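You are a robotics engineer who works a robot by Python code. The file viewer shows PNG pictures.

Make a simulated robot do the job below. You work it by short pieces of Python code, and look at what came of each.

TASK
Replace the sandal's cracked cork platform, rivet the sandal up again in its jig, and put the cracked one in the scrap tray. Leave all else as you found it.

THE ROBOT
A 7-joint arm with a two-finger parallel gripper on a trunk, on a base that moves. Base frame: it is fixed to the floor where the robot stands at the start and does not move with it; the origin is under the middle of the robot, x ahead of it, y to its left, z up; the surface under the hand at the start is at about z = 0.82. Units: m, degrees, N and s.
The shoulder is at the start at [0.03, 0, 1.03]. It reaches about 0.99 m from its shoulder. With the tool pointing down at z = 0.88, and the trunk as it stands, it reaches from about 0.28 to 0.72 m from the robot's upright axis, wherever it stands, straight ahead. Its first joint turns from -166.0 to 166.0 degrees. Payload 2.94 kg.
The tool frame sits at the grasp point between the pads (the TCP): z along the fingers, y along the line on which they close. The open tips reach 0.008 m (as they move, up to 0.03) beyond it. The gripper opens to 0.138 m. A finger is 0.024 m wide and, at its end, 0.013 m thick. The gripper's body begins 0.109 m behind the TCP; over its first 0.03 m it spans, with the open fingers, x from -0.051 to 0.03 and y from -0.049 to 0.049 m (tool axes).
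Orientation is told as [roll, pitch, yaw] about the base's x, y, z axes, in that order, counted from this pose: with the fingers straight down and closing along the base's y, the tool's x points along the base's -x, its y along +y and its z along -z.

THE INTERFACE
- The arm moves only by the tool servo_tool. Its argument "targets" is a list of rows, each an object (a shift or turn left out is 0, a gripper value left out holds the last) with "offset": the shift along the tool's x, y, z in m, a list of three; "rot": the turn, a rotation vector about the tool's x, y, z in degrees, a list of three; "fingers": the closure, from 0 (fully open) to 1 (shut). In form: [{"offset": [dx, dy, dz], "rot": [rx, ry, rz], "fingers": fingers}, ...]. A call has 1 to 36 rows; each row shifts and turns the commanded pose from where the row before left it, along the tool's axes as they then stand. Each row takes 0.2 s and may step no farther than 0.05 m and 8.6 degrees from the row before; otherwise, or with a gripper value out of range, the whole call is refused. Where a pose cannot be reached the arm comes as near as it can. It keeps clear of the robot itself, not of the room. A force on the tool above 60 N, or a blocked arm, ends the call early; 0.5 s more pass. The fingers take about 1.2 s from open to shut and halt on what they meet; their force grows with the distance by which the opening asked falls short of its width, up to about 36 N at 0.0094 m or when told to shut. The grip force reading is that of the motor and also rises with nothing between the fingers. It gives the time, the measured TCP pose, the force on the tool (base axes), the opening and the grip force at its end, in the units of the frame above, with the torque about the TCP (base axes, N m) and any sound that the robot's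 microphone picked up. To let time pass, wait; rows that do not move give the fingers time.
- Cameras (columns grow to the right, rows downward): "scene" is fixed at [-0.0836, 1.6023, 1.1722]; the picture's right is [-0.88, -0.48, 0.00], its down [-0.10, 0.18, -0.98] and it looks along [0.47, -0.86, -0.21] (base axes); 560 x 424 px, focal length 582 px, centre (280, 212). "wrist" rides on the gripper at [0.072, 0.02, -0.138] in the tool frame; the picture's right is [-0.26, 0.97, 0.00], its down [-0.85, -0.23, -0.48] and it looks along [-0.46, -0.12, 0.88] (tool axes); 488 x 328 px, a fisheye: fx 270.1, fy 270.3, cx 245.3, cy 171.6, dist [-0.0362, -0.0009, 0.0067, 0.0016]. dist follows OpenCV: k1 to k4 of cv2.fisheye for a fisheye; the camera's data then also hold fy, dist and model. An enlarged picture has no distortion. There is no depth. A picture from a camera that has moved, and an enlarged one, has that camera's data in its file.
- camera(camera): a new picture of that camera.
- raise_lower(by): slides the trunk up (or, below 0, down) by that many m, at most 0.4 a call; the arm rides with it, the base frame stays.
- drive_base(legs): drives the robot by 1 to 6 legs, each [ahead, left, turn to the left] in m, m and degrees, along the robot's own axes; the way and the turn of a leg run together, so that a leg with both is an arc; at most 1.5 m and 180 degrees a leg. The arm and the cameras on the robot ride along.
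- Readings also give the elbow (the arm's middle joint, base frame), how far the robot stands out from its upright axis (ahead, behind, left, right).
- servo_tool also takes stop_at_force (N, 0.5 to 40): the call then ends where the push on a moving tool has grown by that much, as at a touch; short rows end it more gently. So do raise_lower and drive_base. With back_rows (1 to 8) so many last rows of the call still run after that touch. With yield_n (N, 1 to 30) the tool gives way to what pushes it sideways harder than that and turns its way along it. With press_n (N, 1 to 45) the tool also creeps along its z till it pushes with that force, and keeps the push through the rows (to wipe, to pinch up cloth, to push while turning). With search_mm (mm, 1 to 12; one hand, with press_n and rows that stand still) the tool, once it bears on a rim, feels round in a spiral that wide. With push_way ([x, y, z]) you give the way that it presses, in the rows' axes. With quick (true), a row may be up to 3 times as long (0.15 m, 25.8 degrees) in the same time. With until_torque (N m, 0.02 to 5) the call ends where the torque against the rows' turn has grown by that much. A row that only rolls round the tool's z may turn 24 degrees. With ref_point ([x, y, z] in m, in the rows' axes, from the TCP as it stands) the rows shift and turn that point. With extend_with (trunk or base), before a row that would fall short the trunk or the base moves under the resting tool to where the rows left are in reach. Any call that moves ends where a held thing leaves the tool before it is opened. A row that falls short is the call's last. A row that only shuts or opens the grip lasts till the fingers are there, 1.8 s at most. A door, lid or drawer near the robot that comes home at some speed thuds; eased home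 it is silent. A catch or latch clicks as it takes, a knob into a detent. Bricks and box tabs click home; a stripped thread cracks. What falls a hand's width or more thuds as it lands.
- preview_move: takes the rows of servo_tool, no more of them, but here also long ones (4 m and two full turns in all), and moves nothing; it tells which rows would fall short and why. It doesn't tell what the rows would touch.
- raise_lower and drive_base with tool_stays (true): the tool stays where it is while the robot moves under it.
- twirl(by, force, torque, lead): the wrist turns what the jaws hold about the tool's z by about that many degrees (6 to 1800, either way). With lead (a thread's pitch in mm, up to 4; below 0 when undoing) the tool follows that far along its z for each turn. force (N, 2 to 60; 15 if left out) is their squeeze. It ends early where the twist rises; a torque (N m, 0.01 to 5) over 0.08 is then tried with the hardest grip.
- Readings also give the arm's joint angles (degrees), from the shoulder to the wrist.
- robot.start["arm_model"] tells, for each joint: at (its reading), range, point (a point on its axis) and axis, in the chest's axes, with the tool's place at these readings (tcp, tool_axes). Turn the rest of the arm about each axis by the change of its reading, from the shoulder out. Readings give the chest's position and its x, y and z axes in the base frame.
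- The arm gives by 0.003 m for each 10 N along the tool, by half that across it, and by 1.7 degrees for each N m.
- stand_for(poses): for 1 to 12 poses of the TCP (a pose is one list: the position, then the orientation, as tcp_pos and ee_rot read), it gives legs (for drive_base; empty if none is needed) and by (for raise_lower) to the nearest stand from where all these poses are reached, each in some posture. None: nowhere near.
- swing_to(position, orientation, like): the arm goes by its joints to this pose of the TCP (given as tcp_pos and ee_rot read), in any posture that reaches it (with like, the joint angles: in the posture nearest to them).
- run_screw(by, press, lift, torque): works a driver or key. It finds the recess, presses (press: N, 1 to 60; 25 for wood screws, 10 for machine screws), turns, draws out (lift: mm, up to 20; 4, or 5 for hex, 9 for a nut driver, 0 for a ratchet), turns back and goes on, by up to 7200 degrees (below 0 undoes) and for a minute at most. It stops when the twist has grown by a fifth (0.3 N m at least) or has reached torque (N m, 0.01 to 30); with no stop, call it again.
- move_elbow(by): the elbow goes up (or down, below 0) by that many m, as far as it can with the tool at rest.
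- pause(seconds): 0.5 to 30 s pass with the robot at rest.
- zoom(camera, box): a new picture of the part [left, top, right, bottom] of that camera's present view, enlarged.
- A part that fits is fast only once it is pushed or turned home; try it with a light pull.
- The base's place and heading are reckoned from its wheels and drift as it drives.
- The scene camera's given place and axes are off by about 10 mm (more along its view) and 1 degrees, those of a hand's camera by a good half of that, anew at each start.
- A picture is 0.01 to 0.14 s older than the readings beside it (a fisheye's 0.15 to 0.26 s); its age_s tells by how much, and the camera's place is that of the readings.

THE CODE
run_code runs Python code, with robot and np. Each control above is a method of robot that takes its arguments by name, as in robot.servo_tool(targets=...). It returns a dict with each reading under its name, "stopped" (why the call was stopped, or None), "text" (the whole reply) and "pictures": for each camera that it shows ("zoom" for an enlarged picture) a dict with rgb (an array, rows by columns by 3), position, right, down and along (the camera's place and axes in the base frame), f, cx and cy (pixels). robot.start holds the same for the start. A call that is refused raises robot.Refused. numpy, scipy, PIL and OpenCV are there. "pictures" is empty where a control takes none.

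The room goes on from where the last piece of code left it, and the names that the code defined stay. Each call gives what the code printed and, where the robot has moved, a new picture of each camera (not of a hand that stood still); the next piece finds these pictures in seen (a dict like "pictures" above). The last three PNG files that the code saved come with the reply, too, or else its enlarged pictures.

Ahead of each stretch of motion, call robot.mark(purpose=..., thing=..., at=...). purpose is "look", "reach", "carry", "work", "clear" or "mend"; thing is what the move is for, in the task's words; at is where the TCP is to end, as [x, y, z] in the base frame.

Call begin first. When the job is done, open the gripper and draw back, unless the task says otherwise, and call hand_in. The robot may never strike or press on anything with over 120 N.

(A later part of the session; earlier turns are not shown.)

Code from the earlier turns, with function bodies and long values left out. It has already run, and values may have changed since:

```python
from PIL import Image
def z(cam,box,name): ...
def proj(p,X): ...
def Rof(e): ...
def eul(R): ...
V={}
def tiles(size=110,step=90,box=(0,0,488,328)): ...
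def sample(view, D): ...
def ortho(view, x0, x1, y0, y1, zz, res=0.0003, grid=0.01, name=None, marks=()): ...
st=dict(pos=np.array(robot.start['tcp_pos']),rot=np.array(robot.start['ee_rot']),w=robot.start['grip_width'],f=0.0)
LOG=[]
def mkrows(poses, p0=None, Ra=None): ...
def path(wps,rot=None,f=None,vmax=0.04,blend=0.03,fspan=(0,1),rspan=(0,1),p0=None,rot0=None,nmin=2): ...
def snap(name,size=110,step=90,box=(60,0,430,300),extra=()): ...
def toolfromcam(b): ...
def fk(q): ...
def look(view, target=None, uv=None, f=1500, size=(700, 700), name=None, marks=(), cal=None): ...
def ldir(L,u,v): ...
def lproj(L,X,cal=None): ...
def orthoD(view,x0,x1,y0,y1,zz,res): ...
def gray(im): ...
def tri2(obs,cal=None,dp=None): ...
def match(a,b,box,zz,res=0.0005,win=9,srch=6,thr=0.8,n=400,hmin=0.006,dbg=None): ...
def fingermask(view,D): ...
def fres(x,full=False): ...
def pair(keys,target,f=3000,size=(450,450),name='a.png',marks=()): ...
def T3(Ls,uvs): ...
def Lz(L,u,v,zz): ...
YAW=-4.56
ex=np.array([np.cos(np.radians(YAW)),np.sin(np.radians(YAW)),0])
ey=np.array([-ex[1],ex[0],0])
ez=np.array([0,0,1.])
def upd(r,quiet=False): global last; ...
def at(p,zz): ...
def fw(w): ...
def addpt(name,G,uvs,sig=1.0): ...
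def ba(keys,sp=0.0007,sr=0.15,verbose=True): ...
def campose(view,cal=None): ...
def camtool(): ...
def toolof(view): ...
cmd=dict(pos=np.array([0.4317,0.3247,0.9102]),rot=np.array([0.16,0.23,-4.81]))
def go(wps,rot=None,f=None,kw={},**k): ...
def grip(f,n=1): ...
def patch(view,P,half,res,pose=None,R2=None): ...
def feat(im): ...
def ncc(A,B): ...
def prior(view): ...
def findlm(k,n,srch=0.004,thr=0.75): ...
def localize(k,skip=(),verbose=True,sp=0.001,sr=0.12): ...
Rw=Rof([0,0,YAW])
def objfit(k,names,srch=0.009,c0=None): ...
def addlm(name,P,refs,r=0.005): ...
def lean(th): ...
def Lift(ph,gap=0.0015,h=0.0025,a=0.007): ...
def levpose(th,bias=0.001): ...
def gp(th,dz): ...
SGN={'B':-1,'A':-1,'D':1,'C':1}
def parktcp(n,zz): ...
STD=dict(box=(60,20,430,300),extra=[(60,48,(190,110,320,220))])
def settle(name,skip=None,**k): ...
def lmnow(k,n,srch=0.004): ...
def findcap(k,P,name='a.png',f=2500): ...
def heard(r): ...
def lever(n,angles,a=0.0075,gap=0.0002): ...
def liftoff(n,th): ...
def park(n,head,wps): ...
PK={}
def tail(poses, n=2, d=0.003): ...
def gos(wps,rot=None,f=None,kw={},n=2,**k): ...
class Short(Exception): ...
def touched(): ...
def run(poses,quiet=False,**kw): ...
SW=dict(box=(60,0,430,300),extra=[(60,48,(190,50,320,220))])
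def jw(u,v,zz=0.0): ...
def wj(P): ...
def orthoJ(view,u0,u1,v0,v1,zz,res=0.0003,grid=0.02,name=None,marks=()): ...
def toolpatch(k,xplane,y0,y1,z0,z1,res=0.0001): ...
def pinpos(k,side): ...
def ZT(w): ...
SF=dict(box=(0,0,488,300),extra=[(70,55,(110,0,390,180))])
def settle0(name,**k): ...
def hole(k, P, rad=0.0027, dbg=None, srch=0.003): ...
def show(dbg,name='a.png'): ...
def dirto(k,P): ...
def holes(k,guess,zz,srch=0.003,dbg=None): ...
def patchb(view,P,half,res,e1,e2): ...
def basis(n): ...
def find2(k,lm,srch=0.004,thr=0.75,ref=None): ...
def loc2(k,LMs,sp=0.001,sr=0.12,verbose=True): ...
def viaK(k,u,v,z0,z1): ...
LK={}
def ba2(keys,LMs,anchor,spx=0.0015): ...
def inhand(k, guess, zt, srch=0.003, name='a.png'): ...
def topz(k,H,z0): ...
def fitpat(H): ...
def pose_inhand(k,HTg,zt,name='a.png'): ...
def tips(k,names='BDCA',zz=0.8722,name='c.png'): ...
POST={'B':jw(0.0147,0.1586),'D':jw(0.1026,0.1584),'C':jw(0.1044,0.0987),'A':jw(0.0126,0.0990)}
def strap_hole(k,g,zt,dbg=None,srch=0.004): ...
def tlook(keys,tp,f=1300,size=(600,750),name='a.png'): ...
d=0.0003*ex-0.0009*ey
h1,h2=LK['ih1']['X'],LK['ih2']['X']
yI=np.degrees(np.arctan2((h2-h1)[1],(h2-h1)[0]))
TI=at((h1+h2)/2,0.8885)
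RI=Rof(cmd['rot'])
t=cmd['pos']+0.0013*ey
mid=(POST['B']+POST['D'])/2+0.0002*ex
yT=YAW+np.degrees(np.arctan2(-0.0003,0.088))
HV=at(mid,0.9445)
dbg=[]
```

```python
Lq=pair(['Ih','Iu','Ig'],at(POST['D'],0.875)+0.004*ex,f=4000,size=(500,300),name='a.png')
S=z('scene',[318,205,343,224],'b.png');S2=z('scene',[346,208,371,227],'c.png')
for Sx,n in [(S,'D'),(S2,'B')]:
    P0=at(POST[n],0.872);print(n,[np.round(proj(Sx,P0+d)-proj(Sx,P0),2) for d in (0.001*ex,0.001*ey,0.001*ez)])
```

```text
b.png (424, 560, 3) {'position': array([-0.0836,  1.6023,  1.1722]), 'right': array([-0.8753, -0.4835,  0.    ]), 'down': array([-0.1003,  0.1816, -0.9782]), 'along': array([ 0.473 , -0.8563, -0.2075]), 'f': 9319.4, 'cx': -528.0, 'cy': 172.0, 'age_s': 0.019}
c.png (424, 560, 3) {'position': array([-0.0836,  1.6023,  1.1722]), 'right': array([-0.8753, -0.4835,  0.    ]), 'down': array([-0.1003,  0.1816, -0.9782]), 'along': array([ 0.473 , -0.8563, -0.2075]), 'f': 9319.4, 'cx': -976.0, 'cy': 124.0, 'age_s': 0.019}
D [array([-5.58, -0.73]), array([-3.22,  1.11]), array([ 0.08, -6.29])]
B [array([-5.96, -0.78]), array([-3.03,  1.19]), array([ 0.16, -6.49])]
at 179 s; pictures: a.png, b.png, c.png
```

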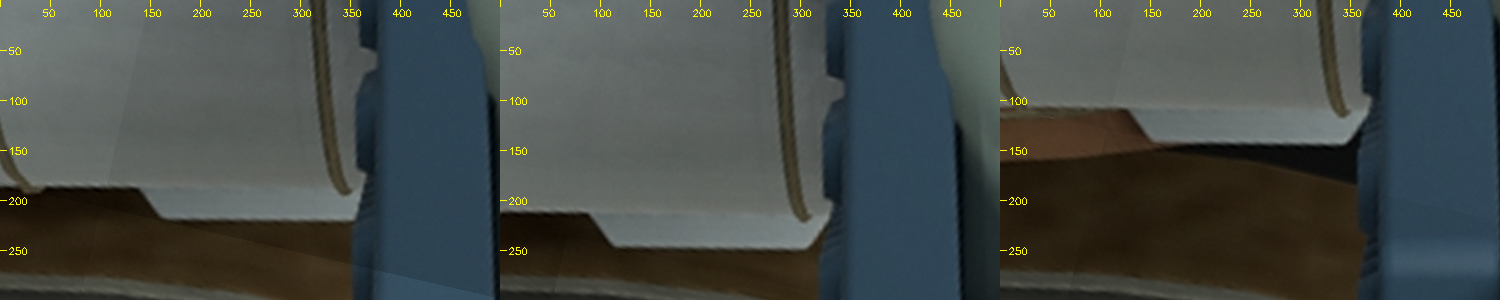

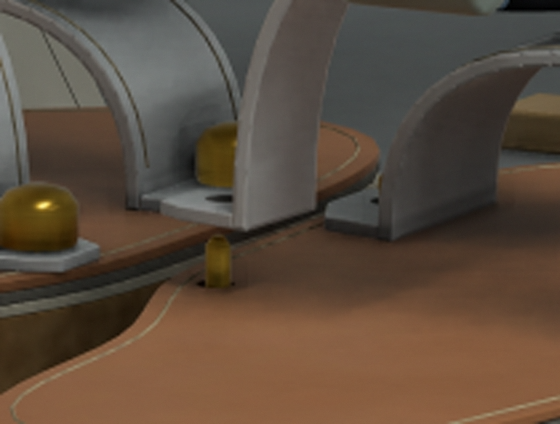

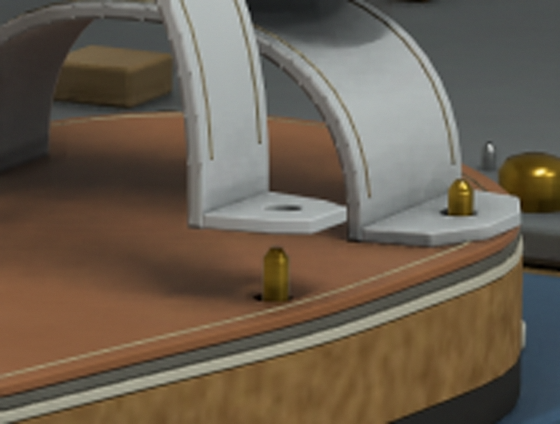

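```python
d=0.0011*ex-0.0005*ey
go([cmd['pos']+d-0.001*ez,cmd['pos']+d-0.016*ez],vmax=0.003,blend=0.001,kw=dict(stop_at_force=4))
p,R=settle('Id',**SW)
dbg=[];Q,t_=strap_hole('Id',(0.045,0.0009),0.0665,dbg);show(dbg,'a.png')
S=z('scene',[318,195,378,236],'b.png')
```

```text
t 180.7 pos [0.4796 0.3185 0.9344] rot [ 0.02  0.03 -4.77] F [0.1, -0.2, -0.7] M [0.03, -0.04, 0.04] w 0.0215 g 22.5 stop stopped in row 8: the force on the tool changed by as much as was asked; the commanded pose now lies on the row's line, as far along as the tool got ["stopped in row 8: the force on the tool changed by as much as was asked; the commanded pose now lies on the row's line, as far along as the tool got"]
   meas-cmd mm [-0.5 -1.7 -0.3] [ 0.02  0.03 -0.01]
    ['mean force: [0.07, 0.3, 0.51]'] [-0.02, -0.03, 0.02] 0.0215
Id seen [0.4795 0.3197 0.9334] [-0.03 -0.01 -4.78] n 11 / 13 rms 0.64 corr [-0.   1.1 -0.9] [-0.03 -0.06 -0.01] seen-cmd [-0.6 -0.6 -1.3]
Id hole jig [0.0146 0.1584 0.8669] r 0.003 tool [0.0448 0.0009 0.0665]
b.png (424, 560, 3) {'position': array([-0.0836,  1.6023,  1.1722]), 'right': array([-0.8753, -0.4835,  0.    ]), 'down': array([-0.1003,  0.1816, -0.9782]), 'along': array([ 0.473 , -0.8563, -0.2075]), 'f': 5436.3, 'cx': -354.7, 'cy': 179.3, 'age_s': 0.049}
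at 181 s; pictures: scene, wrist, a.png, b.png
```

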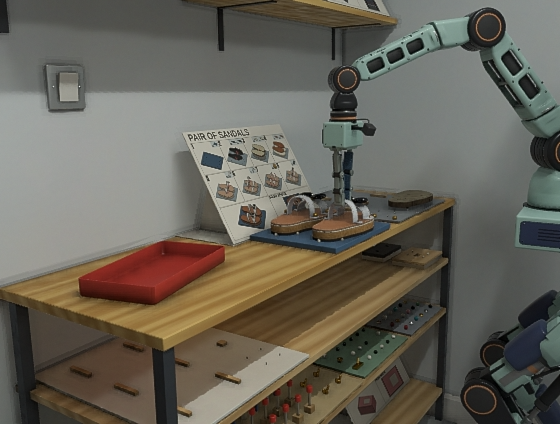

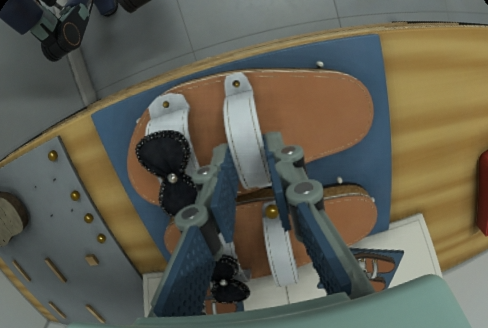

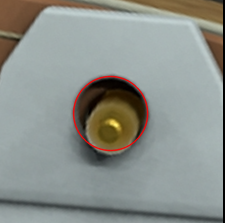

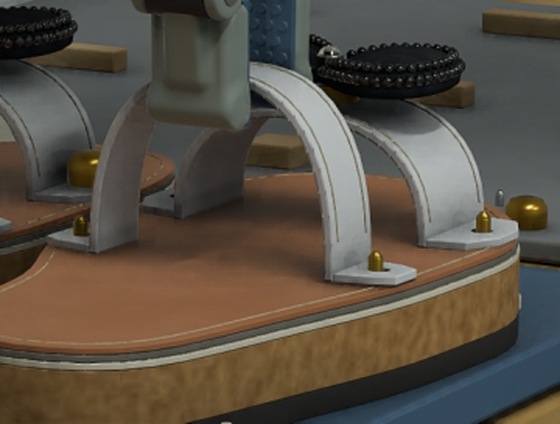

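```python
robot.mark(purpose='clear',thing='instep strap',at=list(at(cmd['pos'],0.96)))
grip(fw(0.034))
p,R=settle('Ir',**SW);tips('Ir','BA',name='c.png')
PK['B']=np.array([0.4255,0.0835,0.830])
def capspot(n,zz): return at(PK[n]+SGN[n]*0.007*ex,zz)
def fetch(n,wps,f=None):
    robot.mark(purpose='reach',thing='rivet cap',at=list(capspot(n,0.857)))
    gos(wps+[capspot(n,0.875)],rot=[0,0,YAW],f=f,vmax=0.042,blend=0.03,fspan=(0.3,0.7),n=0)
    gos([capspot(n,0.868)],vmax=0.004,n=1)
    p,R=settle0(n+'f',box=None,extra=[(60,48,(190,110,320,220))])
    c=findcap(n+'f',at(PK[n],0.830));return R.T@(c-p),p
e,p=fetch('B',[at(cmd['pos'],0.965),[0.43,0.17,0.96],capspot('B',0.92)],f=fw(0.022))
```

```text
t 181.8 pos [0.4792 0.3207 0.9322] rot [ 0.11  0.09 -4.82] F [-0.3, -0.9, 0.1] M [0.01, -0.02, 0.0] w 0.0341 g 0.5 stop None ['mean force: [-0.27, -0.27, -0.07]']
   meas-cmd mm [-0.9  0.5 -2.5] [ 0.11  0.09 -0.06]
    ['mean force: [0.28, -0.18, -0.05]'] [0.03, 0.05, 0.04] 0.0341
Ir seen [0.4791 0.3206 0.9334] [-0.04  0.01 -4.79] n 12 / 14 rms 0.62 corr [-0.1 -0.1  1.1] [-0.17 -0.07  0.03] seen-cmd [-1.   0.3 -1.3]
t 184.6 pos [0.4177 0.0843 0.8716] rot [ 0.04 -0.06 -4.81] F [-0.7, 0.7, -0.6] M [0.0, 0.0, 0.03] w 0.0221 g 0.0 stop None []
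   meas-cmd mm [-0.8  0.3 -3.4] [ 0.04 -0.06 -0.25]
t 185.4 pos [0.4165 0.0856 0.866 ] rot [ 0.04 -0.03 -4.78] F [-0.1, -0.5, -0.5] M [-0.04, -0.01, -0.01] w 0.0221 g 0.2 stop None []
   meas-cmd mm [-2.1  1.6 -2. ] [ 0.04 -0.03 -0.22]
    ['mean force: [-0.23, -0.06, -0.01]'] [0.04, 0.01, -0.02] 0.0221
Bf read [0.4169 0.0849 0.8661] [ 0.05 -0.04 -4.8 ] jig [ 0.0156 -0.0817  0.8661] read-cmd [-1.6  0.8 -1.9]
cap [0.4255 0.0802 0.83  ] size mm [12.8 13.3] in tool [-0.0089 -0.004   0.0361]
at 186 s; pictures: scene, wrist, c.png, a.png
```

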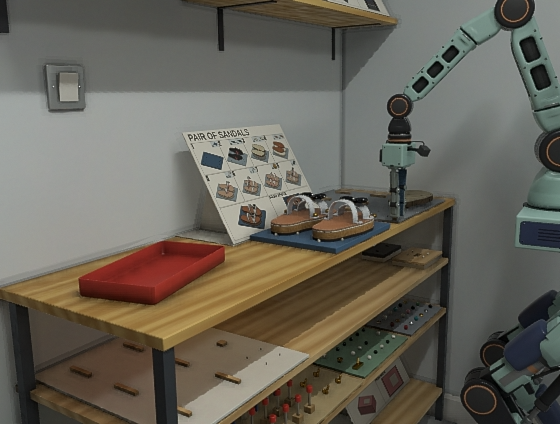

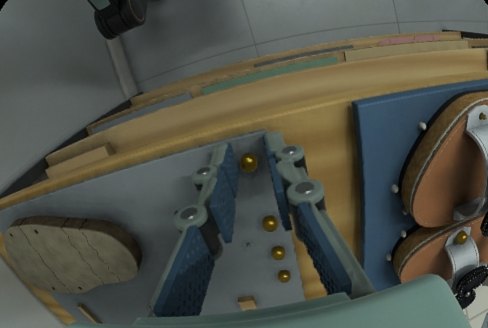

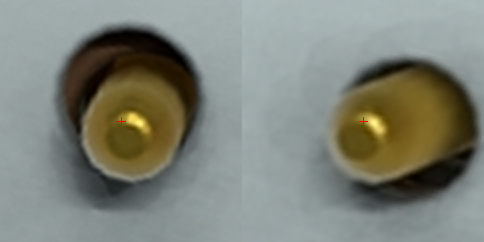

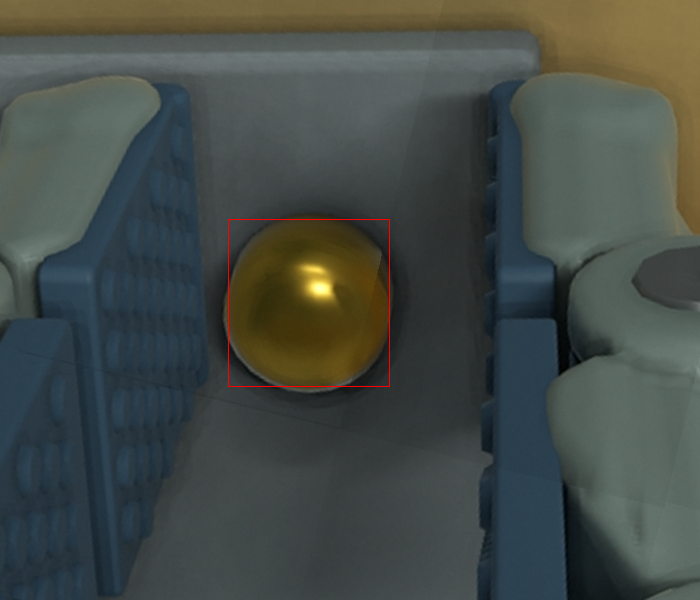

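```python
POST['B']=jw(0.01535,0.1588);POST['A']=jw(0.01325,0.09885);POST['D']=POST['B']+0.088*ex-0.0003*ey;POST['C']=POST['A']+0.092*ex-0.0003*ey
CT={}
def take(n,e,p,k=0.8):
    d=k*(-(e[0]-SGN[n]*0.007)*ex+e[1]*ey)
    gos([cmd['pos']+d-0.002*ez,cmd['pos']+d-(p[2]-0.8572)*ez+0.5*(p[2]-cmd['pos'][2])*ez],vmax=0.004,blend=0.002,n=1)
    grip(1.0);assert abs(st['w']-0.0132)<0.001
    p,R=settle0(n+'t',box=None,extra=[(60,48,(190,110,320,220))])
    c=findcap(n+'t',at(p+R@np.array([SGN[n]*0.007,0,0]),0.830));t=R.T@(c-p);CT[n]=np.array([t[0],0,p[2]-0.826]);print('cap base in tool',CT[n])
take('B',e,p)
```

```text
t 187.0 pos [0.4185 0.0815 0.8575] rot [-0.05 -0.   -4.7 ] F [0.2, -0.3, 0.7] M [-0.01, 0.01, 0.03] w 0.0221 g 0.3 stop None []
   meas-cmd mm [-1.3  0.7 -0.6] [-0.05 -0.   -0.14]
t 187.8 pos [0.4185 0.0816 0.8574] rot [-0.05 -0.01 -4.69] F [-0.2, 0.5, -0.4] M [-0.03, 0.05, 0.0] w 0.0132 g 36.0 stop None ['mean force: [0.08, -0.1, -0.12]']
   meas-cmd mm [-1.3  0.8 -0.7] [-0.05 -0.01 -0.13]
    ['mean force: [0.17, -0.28, -0.06]'] [0.01, 0.03, 0.0] 0.0132
Bt read [0.4188 0.0818 0.8571] [-0.05 -0.01 -4.69] jig [ 0.0178 -0.0846  0.8571] read-cmd [-1.   1.  -1.1]
cap [0.4258 0.0802 0.83  ] size mm [11.4 13.5] in tool [-0.0071 -0.0009  0.0271]
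cap base in tool [-0.0071  0.      0.0311]
at 188 s; pictures: scene, wrist, a.png
```

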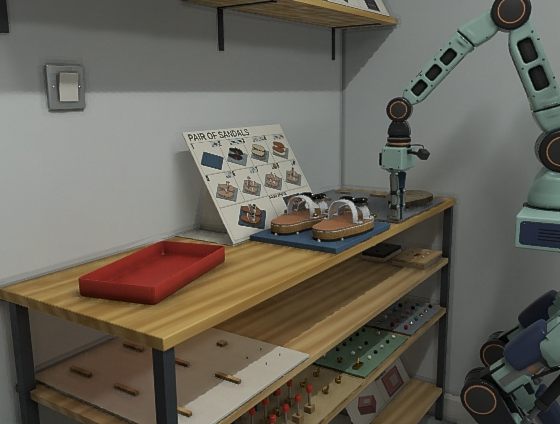

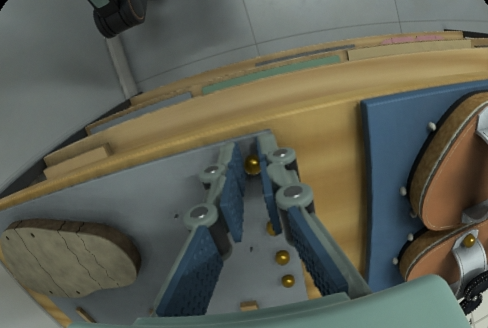

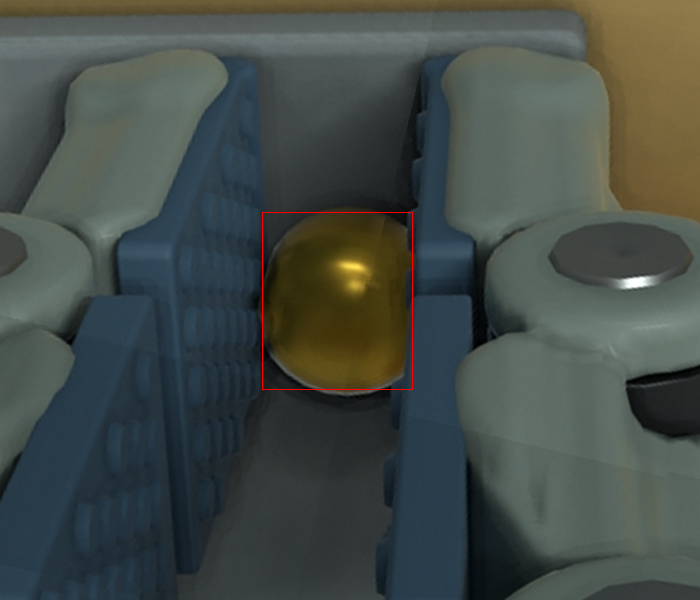

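```python
def capover(n,zbase): return at(POST[n],zbase)-Rw@CT[n]
def bring(n,wps):
    HV=capover(n,0.8752)+0.001*ez+0.0006*ex;out=SGN[n]*0.003*ex
    robot.mark(purpose='carry',thing='rivet cap',at=list(capover(n,0.8662)))
    gos(wps+[at(HV+out,HV[2]+0.010)],vmax=0.04,blend=0.025,n=0)
    gos([HV],vmax=0.004,n=1)
def capcheck(n,k):
    p,R=toolof(V[k]);c=p+R@CT[n];e=(wj(POST[n])-wj(c));print('cap base',wj(c),'post - cap mm',np.round(e[:2]*1000,2));return e
bring('B',[at(cmd['pos'],0.925),jw(-0.002,0.05,0.935),jw(0.002,0.1588,0.935)])
p,R=settle('Bh');e=capcheck('B','Bh')
tips('Bh','BA',name='c.png')
L=look(V['Bh'],target=at(POST['B'],0.872),f=2500,size=(700,600),name='a.png',marks=[at(POST['B'],0.8662),at(POST['B'],0.8722),p+R@CT['B']])
S=z('scene',[346,208,376,231],'b.png')
```

```text
t 190.8 pos [0.426  0.3279 0.917 ] rot [-0.01 -0.02 -4.64] F [1.3, -0.4, 0.2] M [-0.02, 0.02, 0.0] w 0.0132 g 36.0 stop None []
   meas-cmd mm [-0.3  2.6 -0.3] [-0.01 -0.02 -0.08]
t 191.9 pos [0.4282 0.3265 0.9046] rot [ 0.01 -0.03 -4.76] F [-0.5, 0.5, 0.1] M [-0.02, 0.0, -0.01] w 0.0132 g 35.9 stop None []
   meas-cmd mm [-1.1  1.4 -2.7] [ 0.01 -0.03 -0.2 ]
    ['mean force: [-0.17, 0.06, 0.04]'] [-0.01, -0.01, 0.01] 0.0132
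Bh seen [0.4286 0.3257 0.9046] [-0.1  -0.17 -4.69] n 16 / 16 rms 0.45 corr [ 0.5 -0.9 -0.2] [-0.14 -0.12  0.06] seen-cmd [-0.7  0.6 -2.7]
cap base [0.0153 0.1593 0.8736] post - cap mm [ 0.04 -0.46]
b.png (424, 560, 3) {'position': array([-0.0836,  1.6023,  1.1722]), 'right': array([-0.8753, -0.4835,  0.    ]), 'down': array([-0.1003,  0.1816, -0.9782]), 'along': array([ 0.473 , -0.8563, -0.2075]), 'f': 9319.4, 'cx': -1016.0, 'cy': 92.0, 'age_s': 0.05}
at 192 s; pictures: scene, wrist, c.png, a.png, b.png
```

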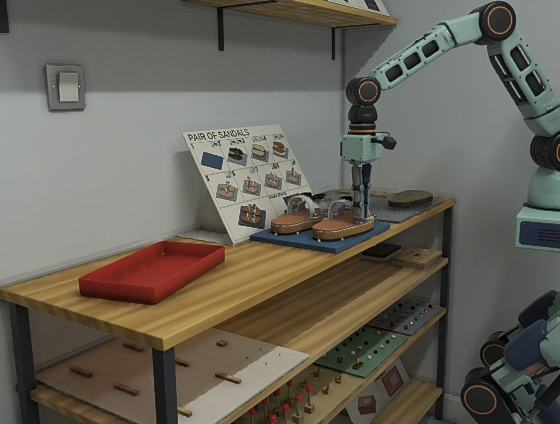

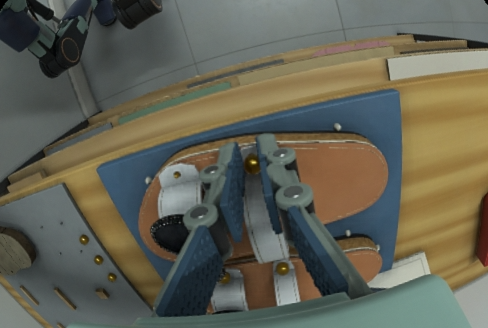

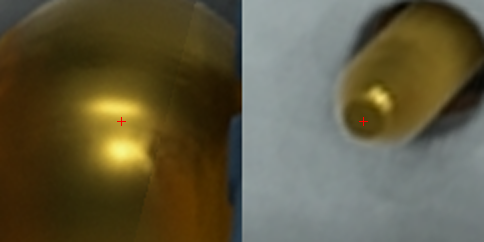

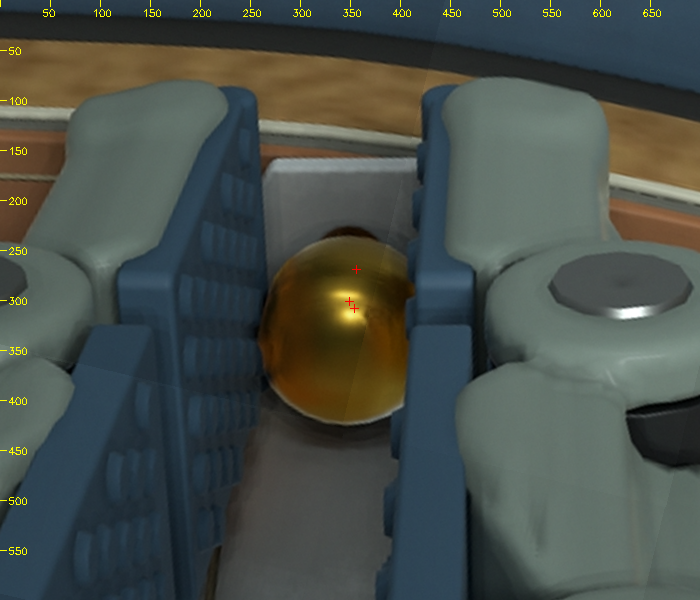

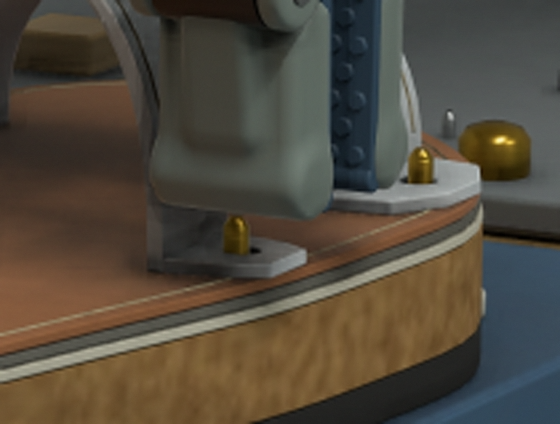

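```python
robot.mark(purpose='work',thing='rivet cap',at=list(capover('B',0.8662)))
d=-0.0004*ey
go([cmd['pos']+d-0.0005*ez,cmd['pos']+d-0.011*ez],vmax=0.002,blend=0.0005,kw=dict(stop_at_force=6))
p,R=settle('Bi');e=capcheck('B','Bi')
L=look(V['Bi'],target=at(POST['B'],0.872),f=2500,size=(700,600),name='a.png',marks=[at(POST['B'],0.8702)])
```

```text
t 194.1 pos [0.4277 0.3248 0.8962] rot [ 0.24 -0.07 -4.62] F [0.1, 2.1, 4.2] M [-0.04, -0.01, -0.01] w 0.0132 g 35.9 stop None []
   meas-cmd mm [-1.6  0.1 -0.1] [ 0.24 -0.07 -0.06]
    ['mean force: [-0.19, 1.44, 3.88]'] [0.03, -0.04, 0.03] 0.0132
Bi seen [0.4288 0.3246 0.8954] [-0.   -0.2  -4.64] n 17 / 17 rms 0.69 corr [ 1.1 -0.4 -0.8] [-0.21 -0.15 -0.01] seen-cmd [-0.5 -0.1 -0.9]
cap base [0.0156 0.1582 0.8643] post - cap mm [-0.26  0.58]
at 195 s; pictures: scene, wrist, a.png
```

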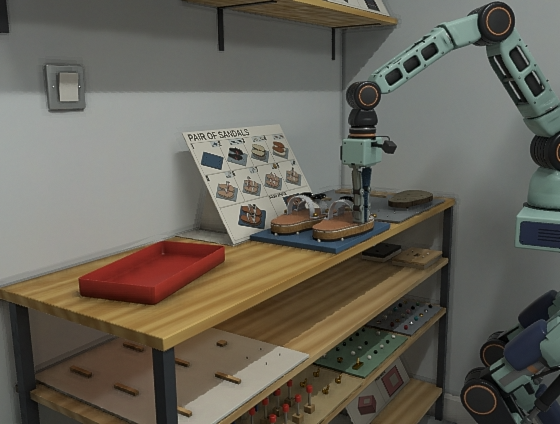

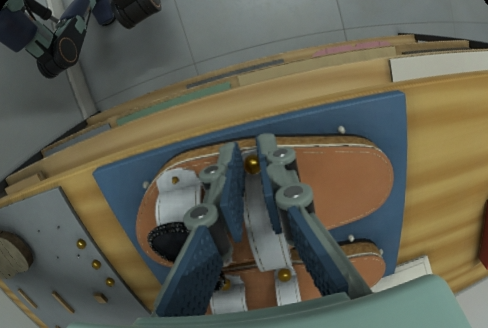

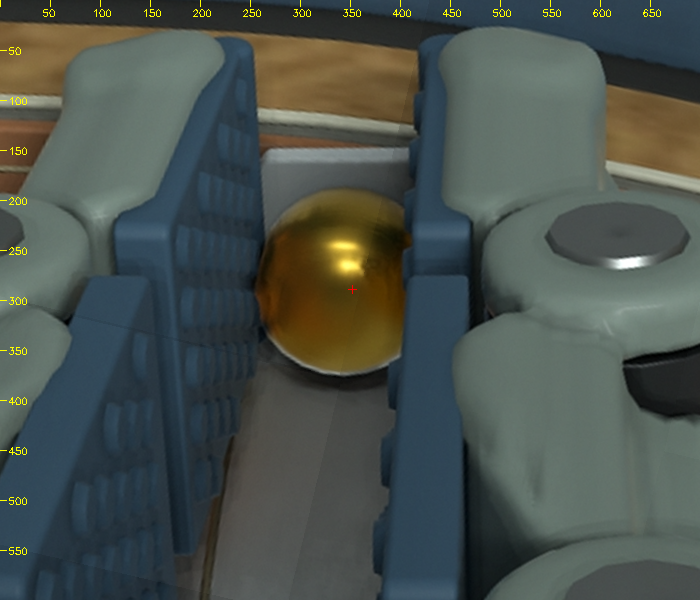

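```python
z0=cmd['pos'].copy()+0.0003*ey
for dz in [0.002,0.004,0.006]:
    r=run([(z0-(dz-0.001)*ez,Rw,None),(z0-dz*ez,Rw,None),(z0-dz*ez,Rw,None),(z0-dz*ez,Rw,None)])
    if heard(r): break
p,R=settle('Bj');e=capcheck('B','Bj')
L=look(V['Bj'],target=at(POST['B'],0.872),f=2500,size=(700,600),name='a.png',marks=[at(POST['B'],0.8702)])
```

```text
t 195.5 pos [0.4277 0.3249 0.8961] rot [ 0.18 -0.16 -4.67] F [-0.2, 0.1, 8.4] M [-0.03, 0.02, 0.01] w 0.0132 g 35.5 stop None ['mean force: [-0.35, 0.18, 8.28]', 'heard: snap']
   meas-cmd mm [-1.6 -0.1  1.8] [ 0.18 -0.16 -0.11]
    ['mean force: [-0.42, -0.08, 8.76]'] [0.01, -0.12, -0.01] 0.0132
Bj seen [0.4288 0.3246 0.8954] [-0.02 -0.32 -4.68] n 17 / 17 rms 0.75 corr [ 1.1 -0.3 -0.7] [-0.21 -0.14 -0.01] seen-cmd [-0.5 -0.4  1.1]
cap base [0.0157 0.1583 0.8643] post - cap mm [-0.31  0.53]
at 196 s; pictures: scene, wrist, a.png
```

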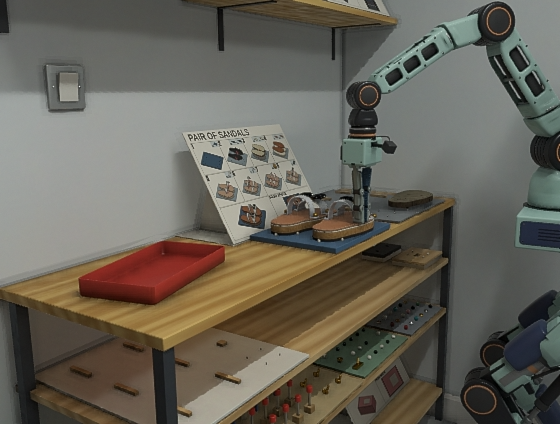

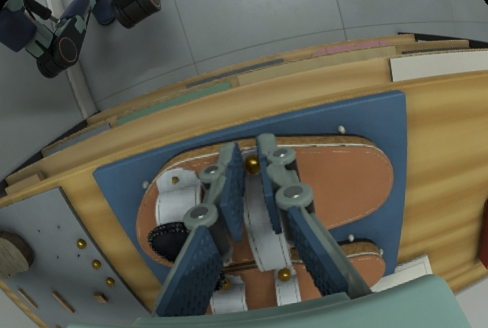

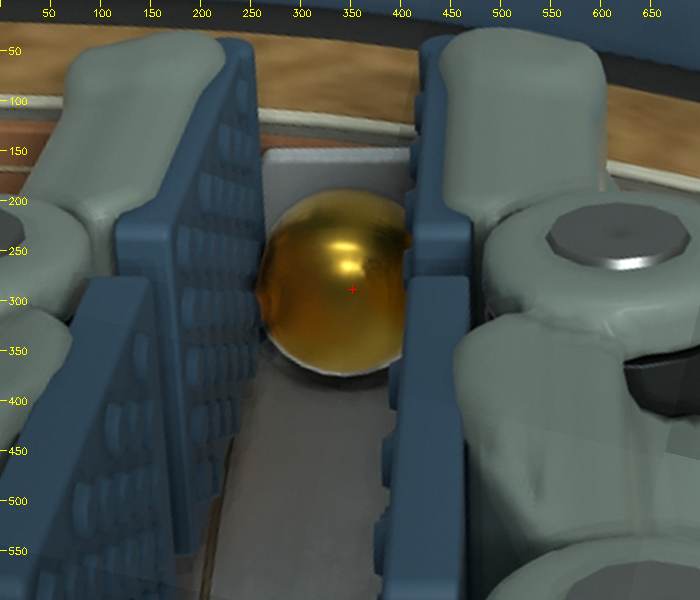

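```python
zc=cmd['pos'].copy()
run([(zc+0.002*ez,Rw,None),(zc+0.0045*ez,Rw,None),(zc+0.0045*ez,Rw,None),(zc+0.0045*ez,Rw,None)])
r=upd(robot.pause(seconds=1.0))
S=z('scene',[310,200,380,245],'b.png')
```

```text
t 196.9 pos [0.4294 0.3257 0.8963] rot [ 0.02 -0.03 -4.63] F [0.4, 0.6, 1.0] M [-0.03, 0.03, 0.02] w 0.0132 g 36.0 stop None ['mean force: [0.33, 0.65, 0.44]']
   meas-cmd mm [ 0.2  0.7 -2.5] [ 0.02 -0.03 -0.07]
t 197.9 pos [0.4294 0.3257 0.8963] rot [-0.   -0.01 -4.63] F [0.4, 0.3, 0.1] M [0.0, -0.03, 0.0] w 0.0132 g 36.0 stop None ['mean force: [0.39, 0.52, 0.14]']
b.png (424, 560, 3) {'position': array([-0.0836,  1.6023,  1.1722]), 'right': array([-0.8753, -0.4835,  0.    ]), 'down': array([-0.1003,  0.1816, -0.9782]), 'along': array([ 0.473 , -0.8563, -0.2075]), 'f': 4659.7, 'cx': -240.0, 'cy': 128.0, 'age_s': 0.036}
at 198 s; pictures: scene, wrist, b.png
```

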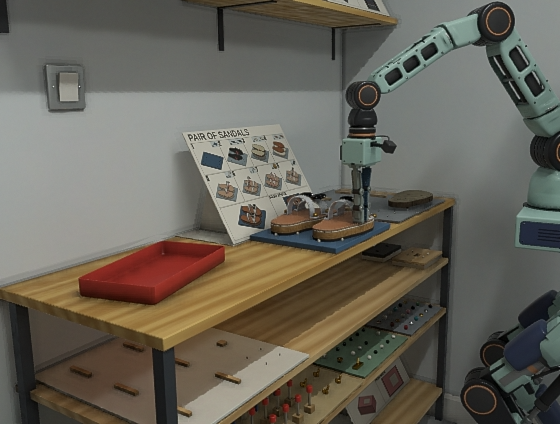

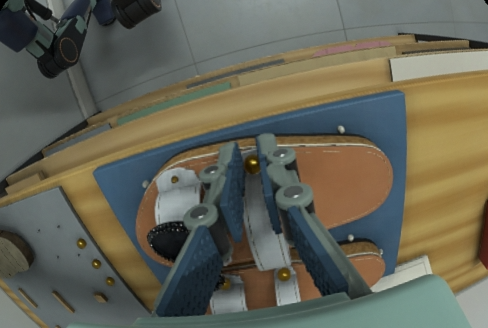

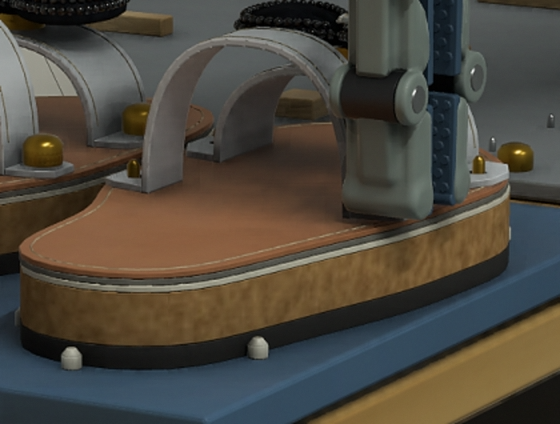

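```python
print(SW,SF,STD)
v=snap('Bq',**SW)
Image.fromarray(v['base']['rgb']).resize((976,656)).save('a.png')
z('scene',[305,195,385,250],'b.png')
```

```text
{'box': (60, 0, 430, 300), 'extra': [(60, 48, (190, 50, 320, 220))]} {'box': (0, 0, 488, 300), 'extra': [(70, 55, (110, 0, 390, 180))]} {'box': (60, 20, 430, 300), 'extra': [(60, 48, (190, 110, 320, 220))]}
b.png (424, 560, 3) {'position': array([-0.0836,  1.6023,  1.1722]), 'right': array([-0.8753, -0.4835,  0.    ]), 'down': array([-0.1003,  0.1816, -0.9782]), 'along': array([ 0.473 , -0.8563, -0.2075]), 'f': 4077.3, 'cx': -175.0, 'cy': 138.5, 'age_s': 0.036}
at 198 s; pictures: a.png, b.png
```

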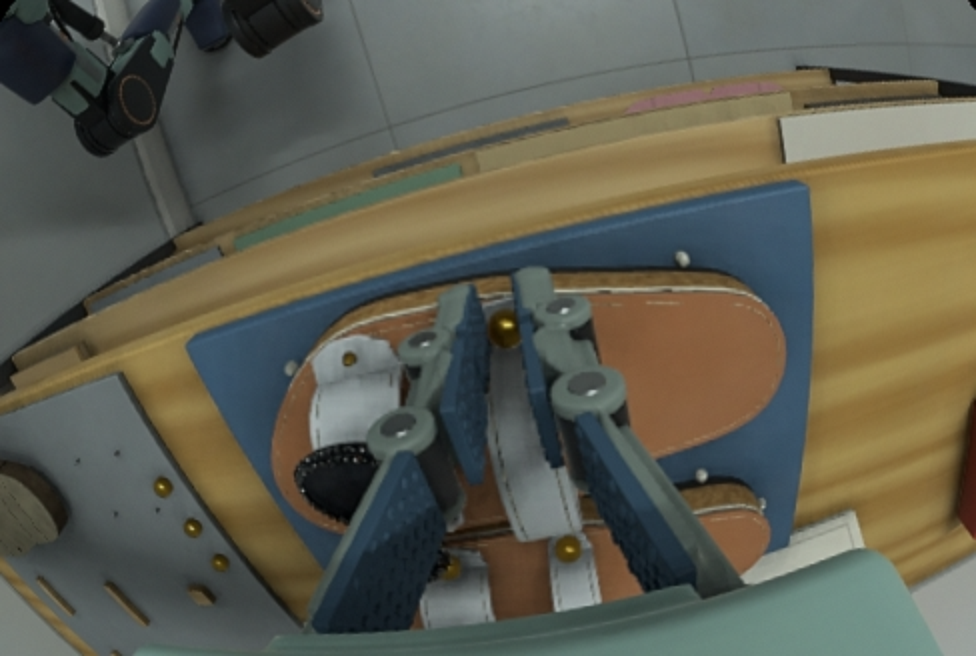

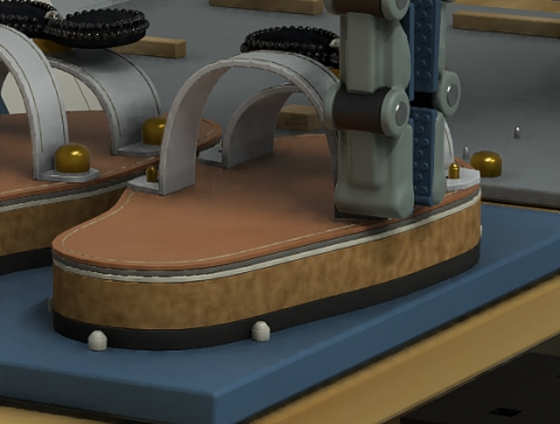

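```python
for l in LOG[-10:]: print(l['time_s'],np.round(l['cp'],4),l['tcp_pos'],l['wrist_force'],l.get('cmd',[None])[0],[x for x in l['text'].split('\n') if 'heard' in x or 'mean' in x])
robot.mark(purpose='work',thing='rivet cap',at=list(cmd['pos']+0.0015*ez))
gos([cmd['pos']+0.0015*ez],vmax=0.001,n=3)
p,R=settle('Bpull',**SW)
z('scene',[305,195,385,250],'b.png')
```

```text
188.3 [0.4185 0.0816 0.8575] [0.4186, 0.0817, 0.8564] [0.1, 0.1, -0.2] None ['mean force: [0.17, -0.28, -0.06]']
190.8 [0.426  0.3279 0.917 ] [0.4262, 0.3253, 0.9149] [1.3, -0.4, 0.2] [0.4263 0.3253 0.9173] []
191.9 [0.4282 0.3265 0.9046] [0.4279, 0.3244, 0.9044] [-0.5, 0.5, 0.1] [0.4293 0.3251 0.9073] []
192.4 [0.4281 0.3266 0.9048] [0.4279, 0.3245, 0.9046] [-0.9, 0.7, 0.5] None ['mean force: [-0.17, 0.06, 0.04]']
194.1 [0.4277 0.3248 0.8962] [0.4265, 0.3233, 0.8945] [0.1, 2.1, 4.2] [0.4292 0.3247 0.8963] []
194.6 [0.4277 0.3249 0.8962] [0.4266, 0.3233, 0.8944] [-0.1, 1.1, 3.8] None ['mean force: [-0.19, 1.44, 3.88]']
195.5 [0.4277 0.3249 0.8961] [0.4265, 0.3234, 0.8945] [-0.2, 0.1, 8.4] [0.4293 0.325  0.8943] ['mean force: [-0.35, 0.18, 8.28]', 'heard: snap']
196.0 [0.4277 0.3249 0.8961] [0.4265, 0.3234, 0.8945] [-0.2, 0.2, 10.0] None ['mean force: [-0.42, -0.08, 8.76]']
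196.9 [0.4294 0.3257 0.8963] [0.4274, 0.3247, 0.896] [0.4, 0.6, 1.0] [0.4293 0.325  0.8988] ['mean force: [0.33, 0.65, 0.44]']
197.9 [0.4294 0.3257 0.8963] [0.4274, 0.3247, 0.896] [0.4, 0.3, 0.1] None ['mean force: [0.39, 0.52, 0.14]']
t 199.0 pos [0.4291 0.325  0.8982] rot [-0.04  0.11 -4.64] F [1.2, 0.1, -1.6] M [-0.02, 0.04, 0.02] w 0.0132 g 36.0 stop None ['mean force: [0.42, 0.13, -2.47]']
   meas-cmd mm [-0.2 -0.  -2.1] [-0.04  0.11 -0.08]
    ['mean force: [-0.01, -0.13, -2.33]'] [-0.01, 0.06, -0.03] 0.0132
Bpull seen [0.4293 0.325  0.8974] [-0.13 -0.02 -4.7 ] n 16 / 16 rms 0.61 corr [ 0.3 -0.  -0.8] [-0.11 -0.11 -0.05] seen-cmd [ 0. -0. -3.]
b.png (424, 560, 3) {'position': array([-0.0836,  1.6023,  1.1722]), 'right': array([-0.8753, -0.4835,  0.    ]), 'down': array([-0.1003,  0.1816, -0.9782]), 'along': array([ 0.473 , -0.8563, -0.2075]), 'f': 4077.3, 'cx': -175.0, 'cy': 138.5, 'age_s': 0.04}
at 200 s; pictures: scene, wrist, b.png
```

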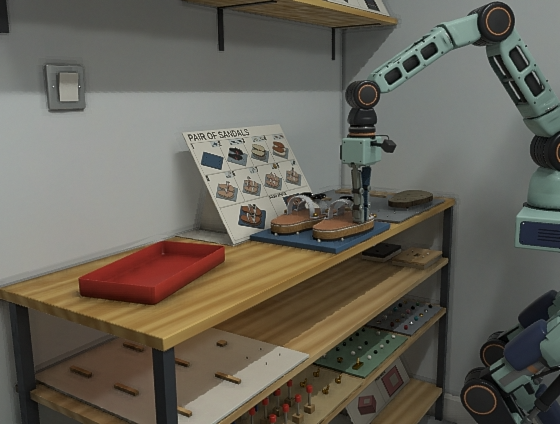

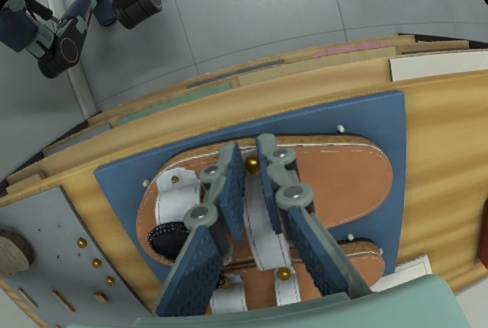

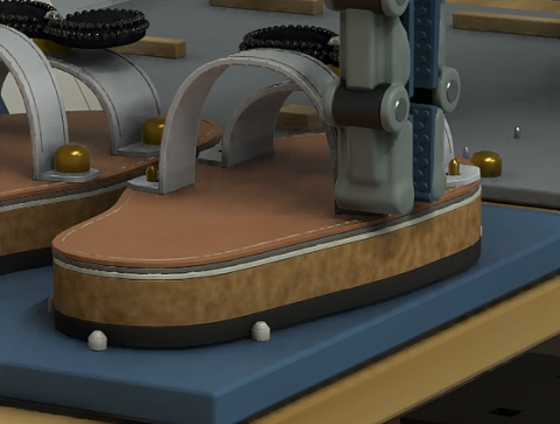

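```python
for l in LOG[-24:-8]: print(l['time_s'],np.round(l['cp'],4),l['tcp_pos'],l['wrist_force'],l['grip_width'],l.get('cmd',[None])[0],[x for x in l['text'].split('\n') if 'heard' in x or 'mean' in x])
print(ZT(0.0132),ZT(0.022),ZT(0.026))
```

```text
177.0 [0.4782 0.319  0.9508] [0.479, 0.3191, 0.9505] [-0.1, 0.5, -0.6] 0.0215 [0.4791 0.3208 0.951 ] []
178.0 [0.4786 0.3197 0.9441] [0.4787, 0.3199, 0.9451] [0.7, 0.3, -0.7] 0.0215 [0.4791 0.3208 0.9445] []
178.5 [0.4786 0.3197 0.9442] [0.4787, 0.32, 0.9452] [0.2, 0.3, -0.1] 0.0215 None ['mean force: [-0.02, 0.36, -0.15]']
180.7 [0.4796 0.3185 0.9344] [0.4796, 0.3182, 0.935] [0.1, -0.2, -0.7] 0.0215 [0.4801 0.3202 0.9347] []
181.2 [0.4796 0.3186 0.9343] [0.4795, 0.3182, 0.935] [-0.6, 0.2, -0.4] 0.0215 None ['mean force: [0.07, 0.3, 0.51]']
181.8 [0.4792 0.3207 0.9322] [0.4785, 0.3203, 0.9336] [-0.3, -0.9, 0.1] 0.0341 [0.4801 0.3202 0.9347] ['mean force: [-0.27, -0.27, -0.07]']
182.3 [0.4793 0.3207 0.9322] [0.4786, 0.3203, 0.9336] [0.3, -0.7, 0.0] 0.0341 None ['mean force: [0.28, -0.18, -0.05]']
184.6 [0.4177 0.0843 0.8716] [0.4169, 0.0833, 0.8715] [-0.7, 0.7, -0.6] 0.0221 [0.4185 0.0841 0.875 ] []
185.4 [0.4165 0.0856 0.866 ] [0.4166, 0.0838, 0.8656] [-0.1, -0.5, -0.5] 0.0221 [0.4185 0.0841 0.868 ] []
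185.9 [0.4165 0.0856 0.866 ] [0.4166, 0.0837, 0.8656] [0.0, 0.2, 0.5] 0.0221 None ['mean force: [-0.23, -0.06, -0.01]']
187.0 [0.4185 0.0815 0.8575] [0.4186, 0.0816, 0.8564] [0.2, -0.3, 0.7] 0.0221 [0.4198 0.0808 0.8582] []
187.8 [0.4185 0.0816 0.8574] [0.4186, 0.0817, 0.8564] [-0.2, 0.5, -0.4] 0.0132 [0.4198 0.0808 0.8582] ['mean force: [0.08, -0.1, -0.12]']
188.3 [0.4185 0.0816 0.8575] [0.4186, 0.0817, 0.8564] [0.1, 0.1, -0.2] 0.0132 None ['mean force: [0.17, -0.28, -0.06]']
190.8 [0.426  0.3279 0.917 ] [0.4262, 0.3253, 0.9149] [1.3, -0.4, 0.2] 0.0132 [0.4263 0.3253 0.9173] []
191.9 [0.4282 0.3265 0.9046] [0.4279, 0.3244, 0.9044] [-0.5, 0.5, 0.1] 0.0132 [0.4293 0.3251 0.9073] []
192.4 [0.4281 0.3266 0.9048] [0.4279, 0.3245, 0.9046] [-0.9, 0.7, 0.5] 0.0132 None ['mean force: [-0.17, 0.06, 0.04]']
0.028396377849449015 0.029202021741155233 0.029465857850724798
at 200 s; pictures: none, as the robot has not moved
```

```python
robot.mark(purpose='clear',thing='rivet cap',at=[0.424,0.325,0.93])
gos([cmd['pos']-0.0025*ez],vmax=0.0015,n=1)
grip(fw(0.022))
p0=cmd['pos'].copy()
e,p=fetch('A',[p0-0.003*ex+0.012*ez,at(p0-0.008*ex-0.01*ey,0.94),jw(0.0,0.06,0.94),at(capspot('A',0)+0.01*ey,0.905)])
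print(e,p)
z('scene',[305,195,385,250],'b.png')
```

```text
t 200.3 pos [0.4283 0.3258 0.8968] rot [-0.02 -0.11 -4.77] F [-0.7, 0.2, -0.5] M [-0.05, 0.01, 0.01] w 0.0132 g 35.6 stop None []
   meas-cmd mm [-1.   0.8 -1. ] [-0.02 -0.11 -0.21]
t 200.9 pos [0.4283 0.3258 0.8969] rot [-0.02 -0.14 -4.78] F [0.3, -0.5, 0.1] M [-0.04, -0.01, 0.02] w 0.0221 g 0.1 stop None ['mean force: [-0.47, 0.17, 0.03]']
   meas-cmd mm [-0.9  0.8 -0.9] [-0.02 -0.14 -0.22]
t 203.4 pos [0.4754 0.0763 0.8726] rot [ 0.03  0.07 -4.8 ] F [-0.4, -0.4, 0.0] M [0.0, -0.02, -0.02] w 0.0221 g 0.1 stop None []
   meas-cmd mm [-2.8 -2.6 -2.4] [ 0.03  0.07 -0.24]
t 204.0 pos [0.4774 0.0774 0.8662] rot [-0.1   0.05 -4.75] F [-0.3, 0.5, 0.2] M [-0.01, -0.03, 0.02] w 0.0221 g 0.1 stop None []
   meas-cmd mm [-0.9 -1.6 -1.8] [-0.1   0.05 -0.19]
    ['mean force: [0.09, 0.2, -0.16]'] [0.0, 0.03, 0.01] 0.0221
Af read [0.4778 0.0776 0.8668] [-0.08 -0.01 -4.74] jig [ 0.0769 -0.084   0.8668] read-cmd [-0.4 -1.3 -1.2]
cap [0.486 0.078 0.83 ] size mm [13.  13.4] in tool [-0.0081  0.0012  0.0368]
[-0.0081  0.0012  0.0368] [0.4778 0.0776 0.8668]
b.png (424, 560, 3) {'position': array([-0.0836,  1.6023,  1.1722]), 'right': array([-0.8753, -0.4835,  0.    ]), 'down': array([-0.1003,  0.1816, -0.9782]), 'along': array([ 0.473 , -0.8563, -0.2075]), 'f': 4077.3, 'cx': -175.0, 'cy': 138.5, 'age_s': 0.021}
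at 205 s; pictures: scene, wrist, a.png, b.png
```

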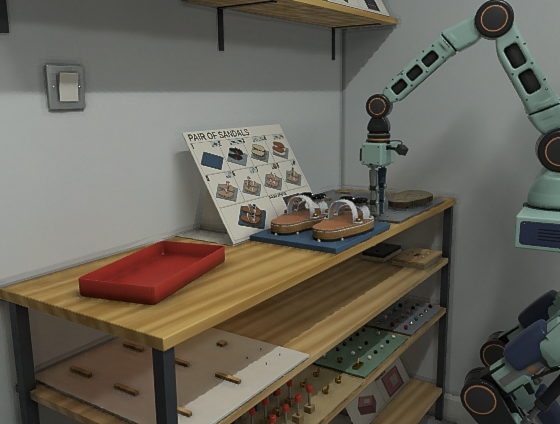

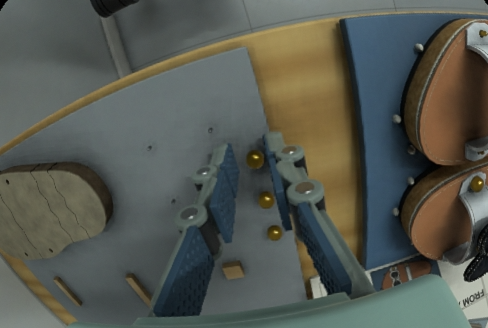

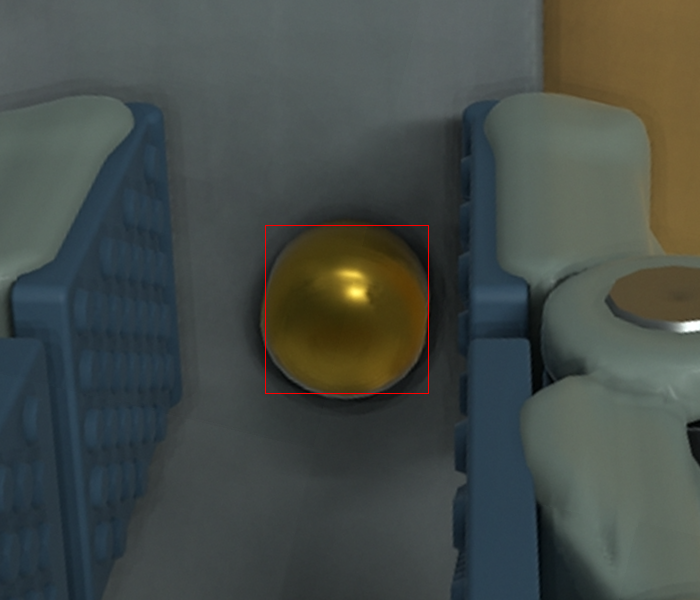

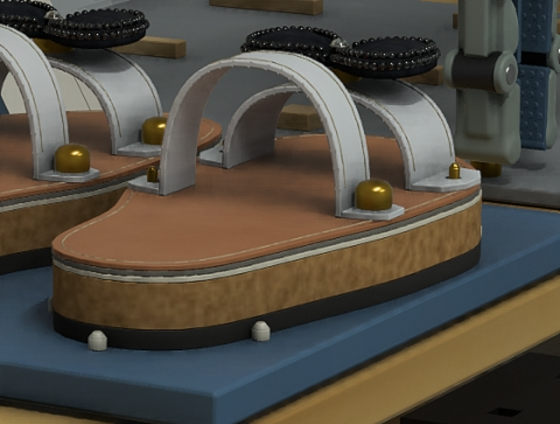

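```python
def take(n,e,p,k=0.8,zt=0.8577):
    d=k*(-(e[0]-SGN[n]*0.007)*ex+e[1]*ey)
    gos([cmd['pos']+d-0.002*ez,cmd['pos']+d-(p[2]-zt)*ez+0.5*(p[2]-cmd['pos'][2])*ez],vmax=0.004,blend=0.002,n=1)
    grip(1.0);assert abs(st['w']-0.0132)<0.001
    p,R=settle0(n+'t',box=None,extra=[(60,48,(190,110,320,220))])
    c=findcap(n+'t',at(p+R@np.array([SGN[n]*0.007,0,0]),0.830));t=R.T@(c-p);CT[n]=np.array([t[0],0,p[2]-0.826]);print('cap base in tool',CT[n])
take('A',e,p)
p0=cmd['pos'].copy()
bring('A',[p0+0.03*ez,at(jw(0.01,0.0,0),0.935),at(capover('A',0)-0.006*ex-0.004*ey,0.935)])
p,R=settle('A9',**SW);e=capcheck('A','A9')
z('scene',[305,195,385,250],'b.png')
```

```text
t 205.6 pos [0.4788 0.0811 0.8569] rot [ 0.02 -0.04 -4.79] F [-0.4, 0.0, 0.4] M [0.02, 0.04, -0.02] w 0.0221 g 0.1 stop None []
   meas-cmd mm [-0.4  1.3 -1.3] [ 0.02 -0.04 -0.23]
t 206.4 pos [0.4788 0.0811 0.8568] rot [ 0.02 -0.04 -4.79] F [0.0, 0.3, -0.4] M [-0.01, -0.01, 0.0] w 0.0132 g 35.7 stop None ['mean force: [-0.26, -0.14, 0.22]']
   meas-cmd mm [-0.4  1.3 -1.4] [ 0.02 -0.04 -0.23]
    ['mean force: [-0.16, 0.16, -0.02]'] [0.02, 0.03, -0.02] 0.0132
At read [0.4785 0.0803 0.8572] [ 0.02 -0.03 -4.8 ] jig [ 0.0774 -0.0813  0.8572] read-cmd [-0.7  0.6 -1.1]
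cap [0.4863 0.0787 0.83  ] size mm [11.4 13.5] in tool [-0.0079 -0.001   0.0272]
cap base in tool [-0.0079  0.      0.0312]
t 209.2 pos [0.4173 0.2648 0.9159] rot [ 0.03  0.03 -4.67] F [0.3, 0.0, -0.8] M [-0.04, 0.0, 0.02] w 0.0132 g 36.0 stop None []
   meas-cmd mm [-1.3 -1.  -1.5] [ 0.03  0.03 -0.11]
t 210.3 pos [0.42   0.2656 0.9058] rot [ 0.03 -0.05 -4.75] F [-0.7, -0.4, -0.5] M [0.01, 0.0, -0.02] w 0.0132 g 35.7 stop None []
   meas-cmd mm [-1.6  0.  -1.7] [ 0.03 -0.05 -0.19]
    ['mean force: [-0.1, -0.39, -0.51]'] [0.02, 0.01, -0.01] 0.0132
A9 seen [0.4211 0.2661 0.905 ] [-0.11 -0.13 -4.71] n 10 / 10 rms 0.91 corr [ 1.2  0.5 -0.8] [-0.15 -0.04  0.04] seen-cmd [-0.5  0.6 -2.4]
cap base [0.0134 0.0993 0.8738] post - cap mm [-0.17 -0.43]
b.png (424, 560, 3) {'position': array([-0.0836,  1.6023,  1.1722]), 'right': array([-0.8753, -0.4835,  0.    ]), 'down': array([-0.1003,  0.1816, -0.9782]), 'along': array([ 0.473 , -0.8563, -0.2075]), 'f': 4077.3, 'cx': -175.0, 'cy': 138.5, 'age_s': 0.031}
at 211 s; pictures: scene, wrist, a.png, b.png
```

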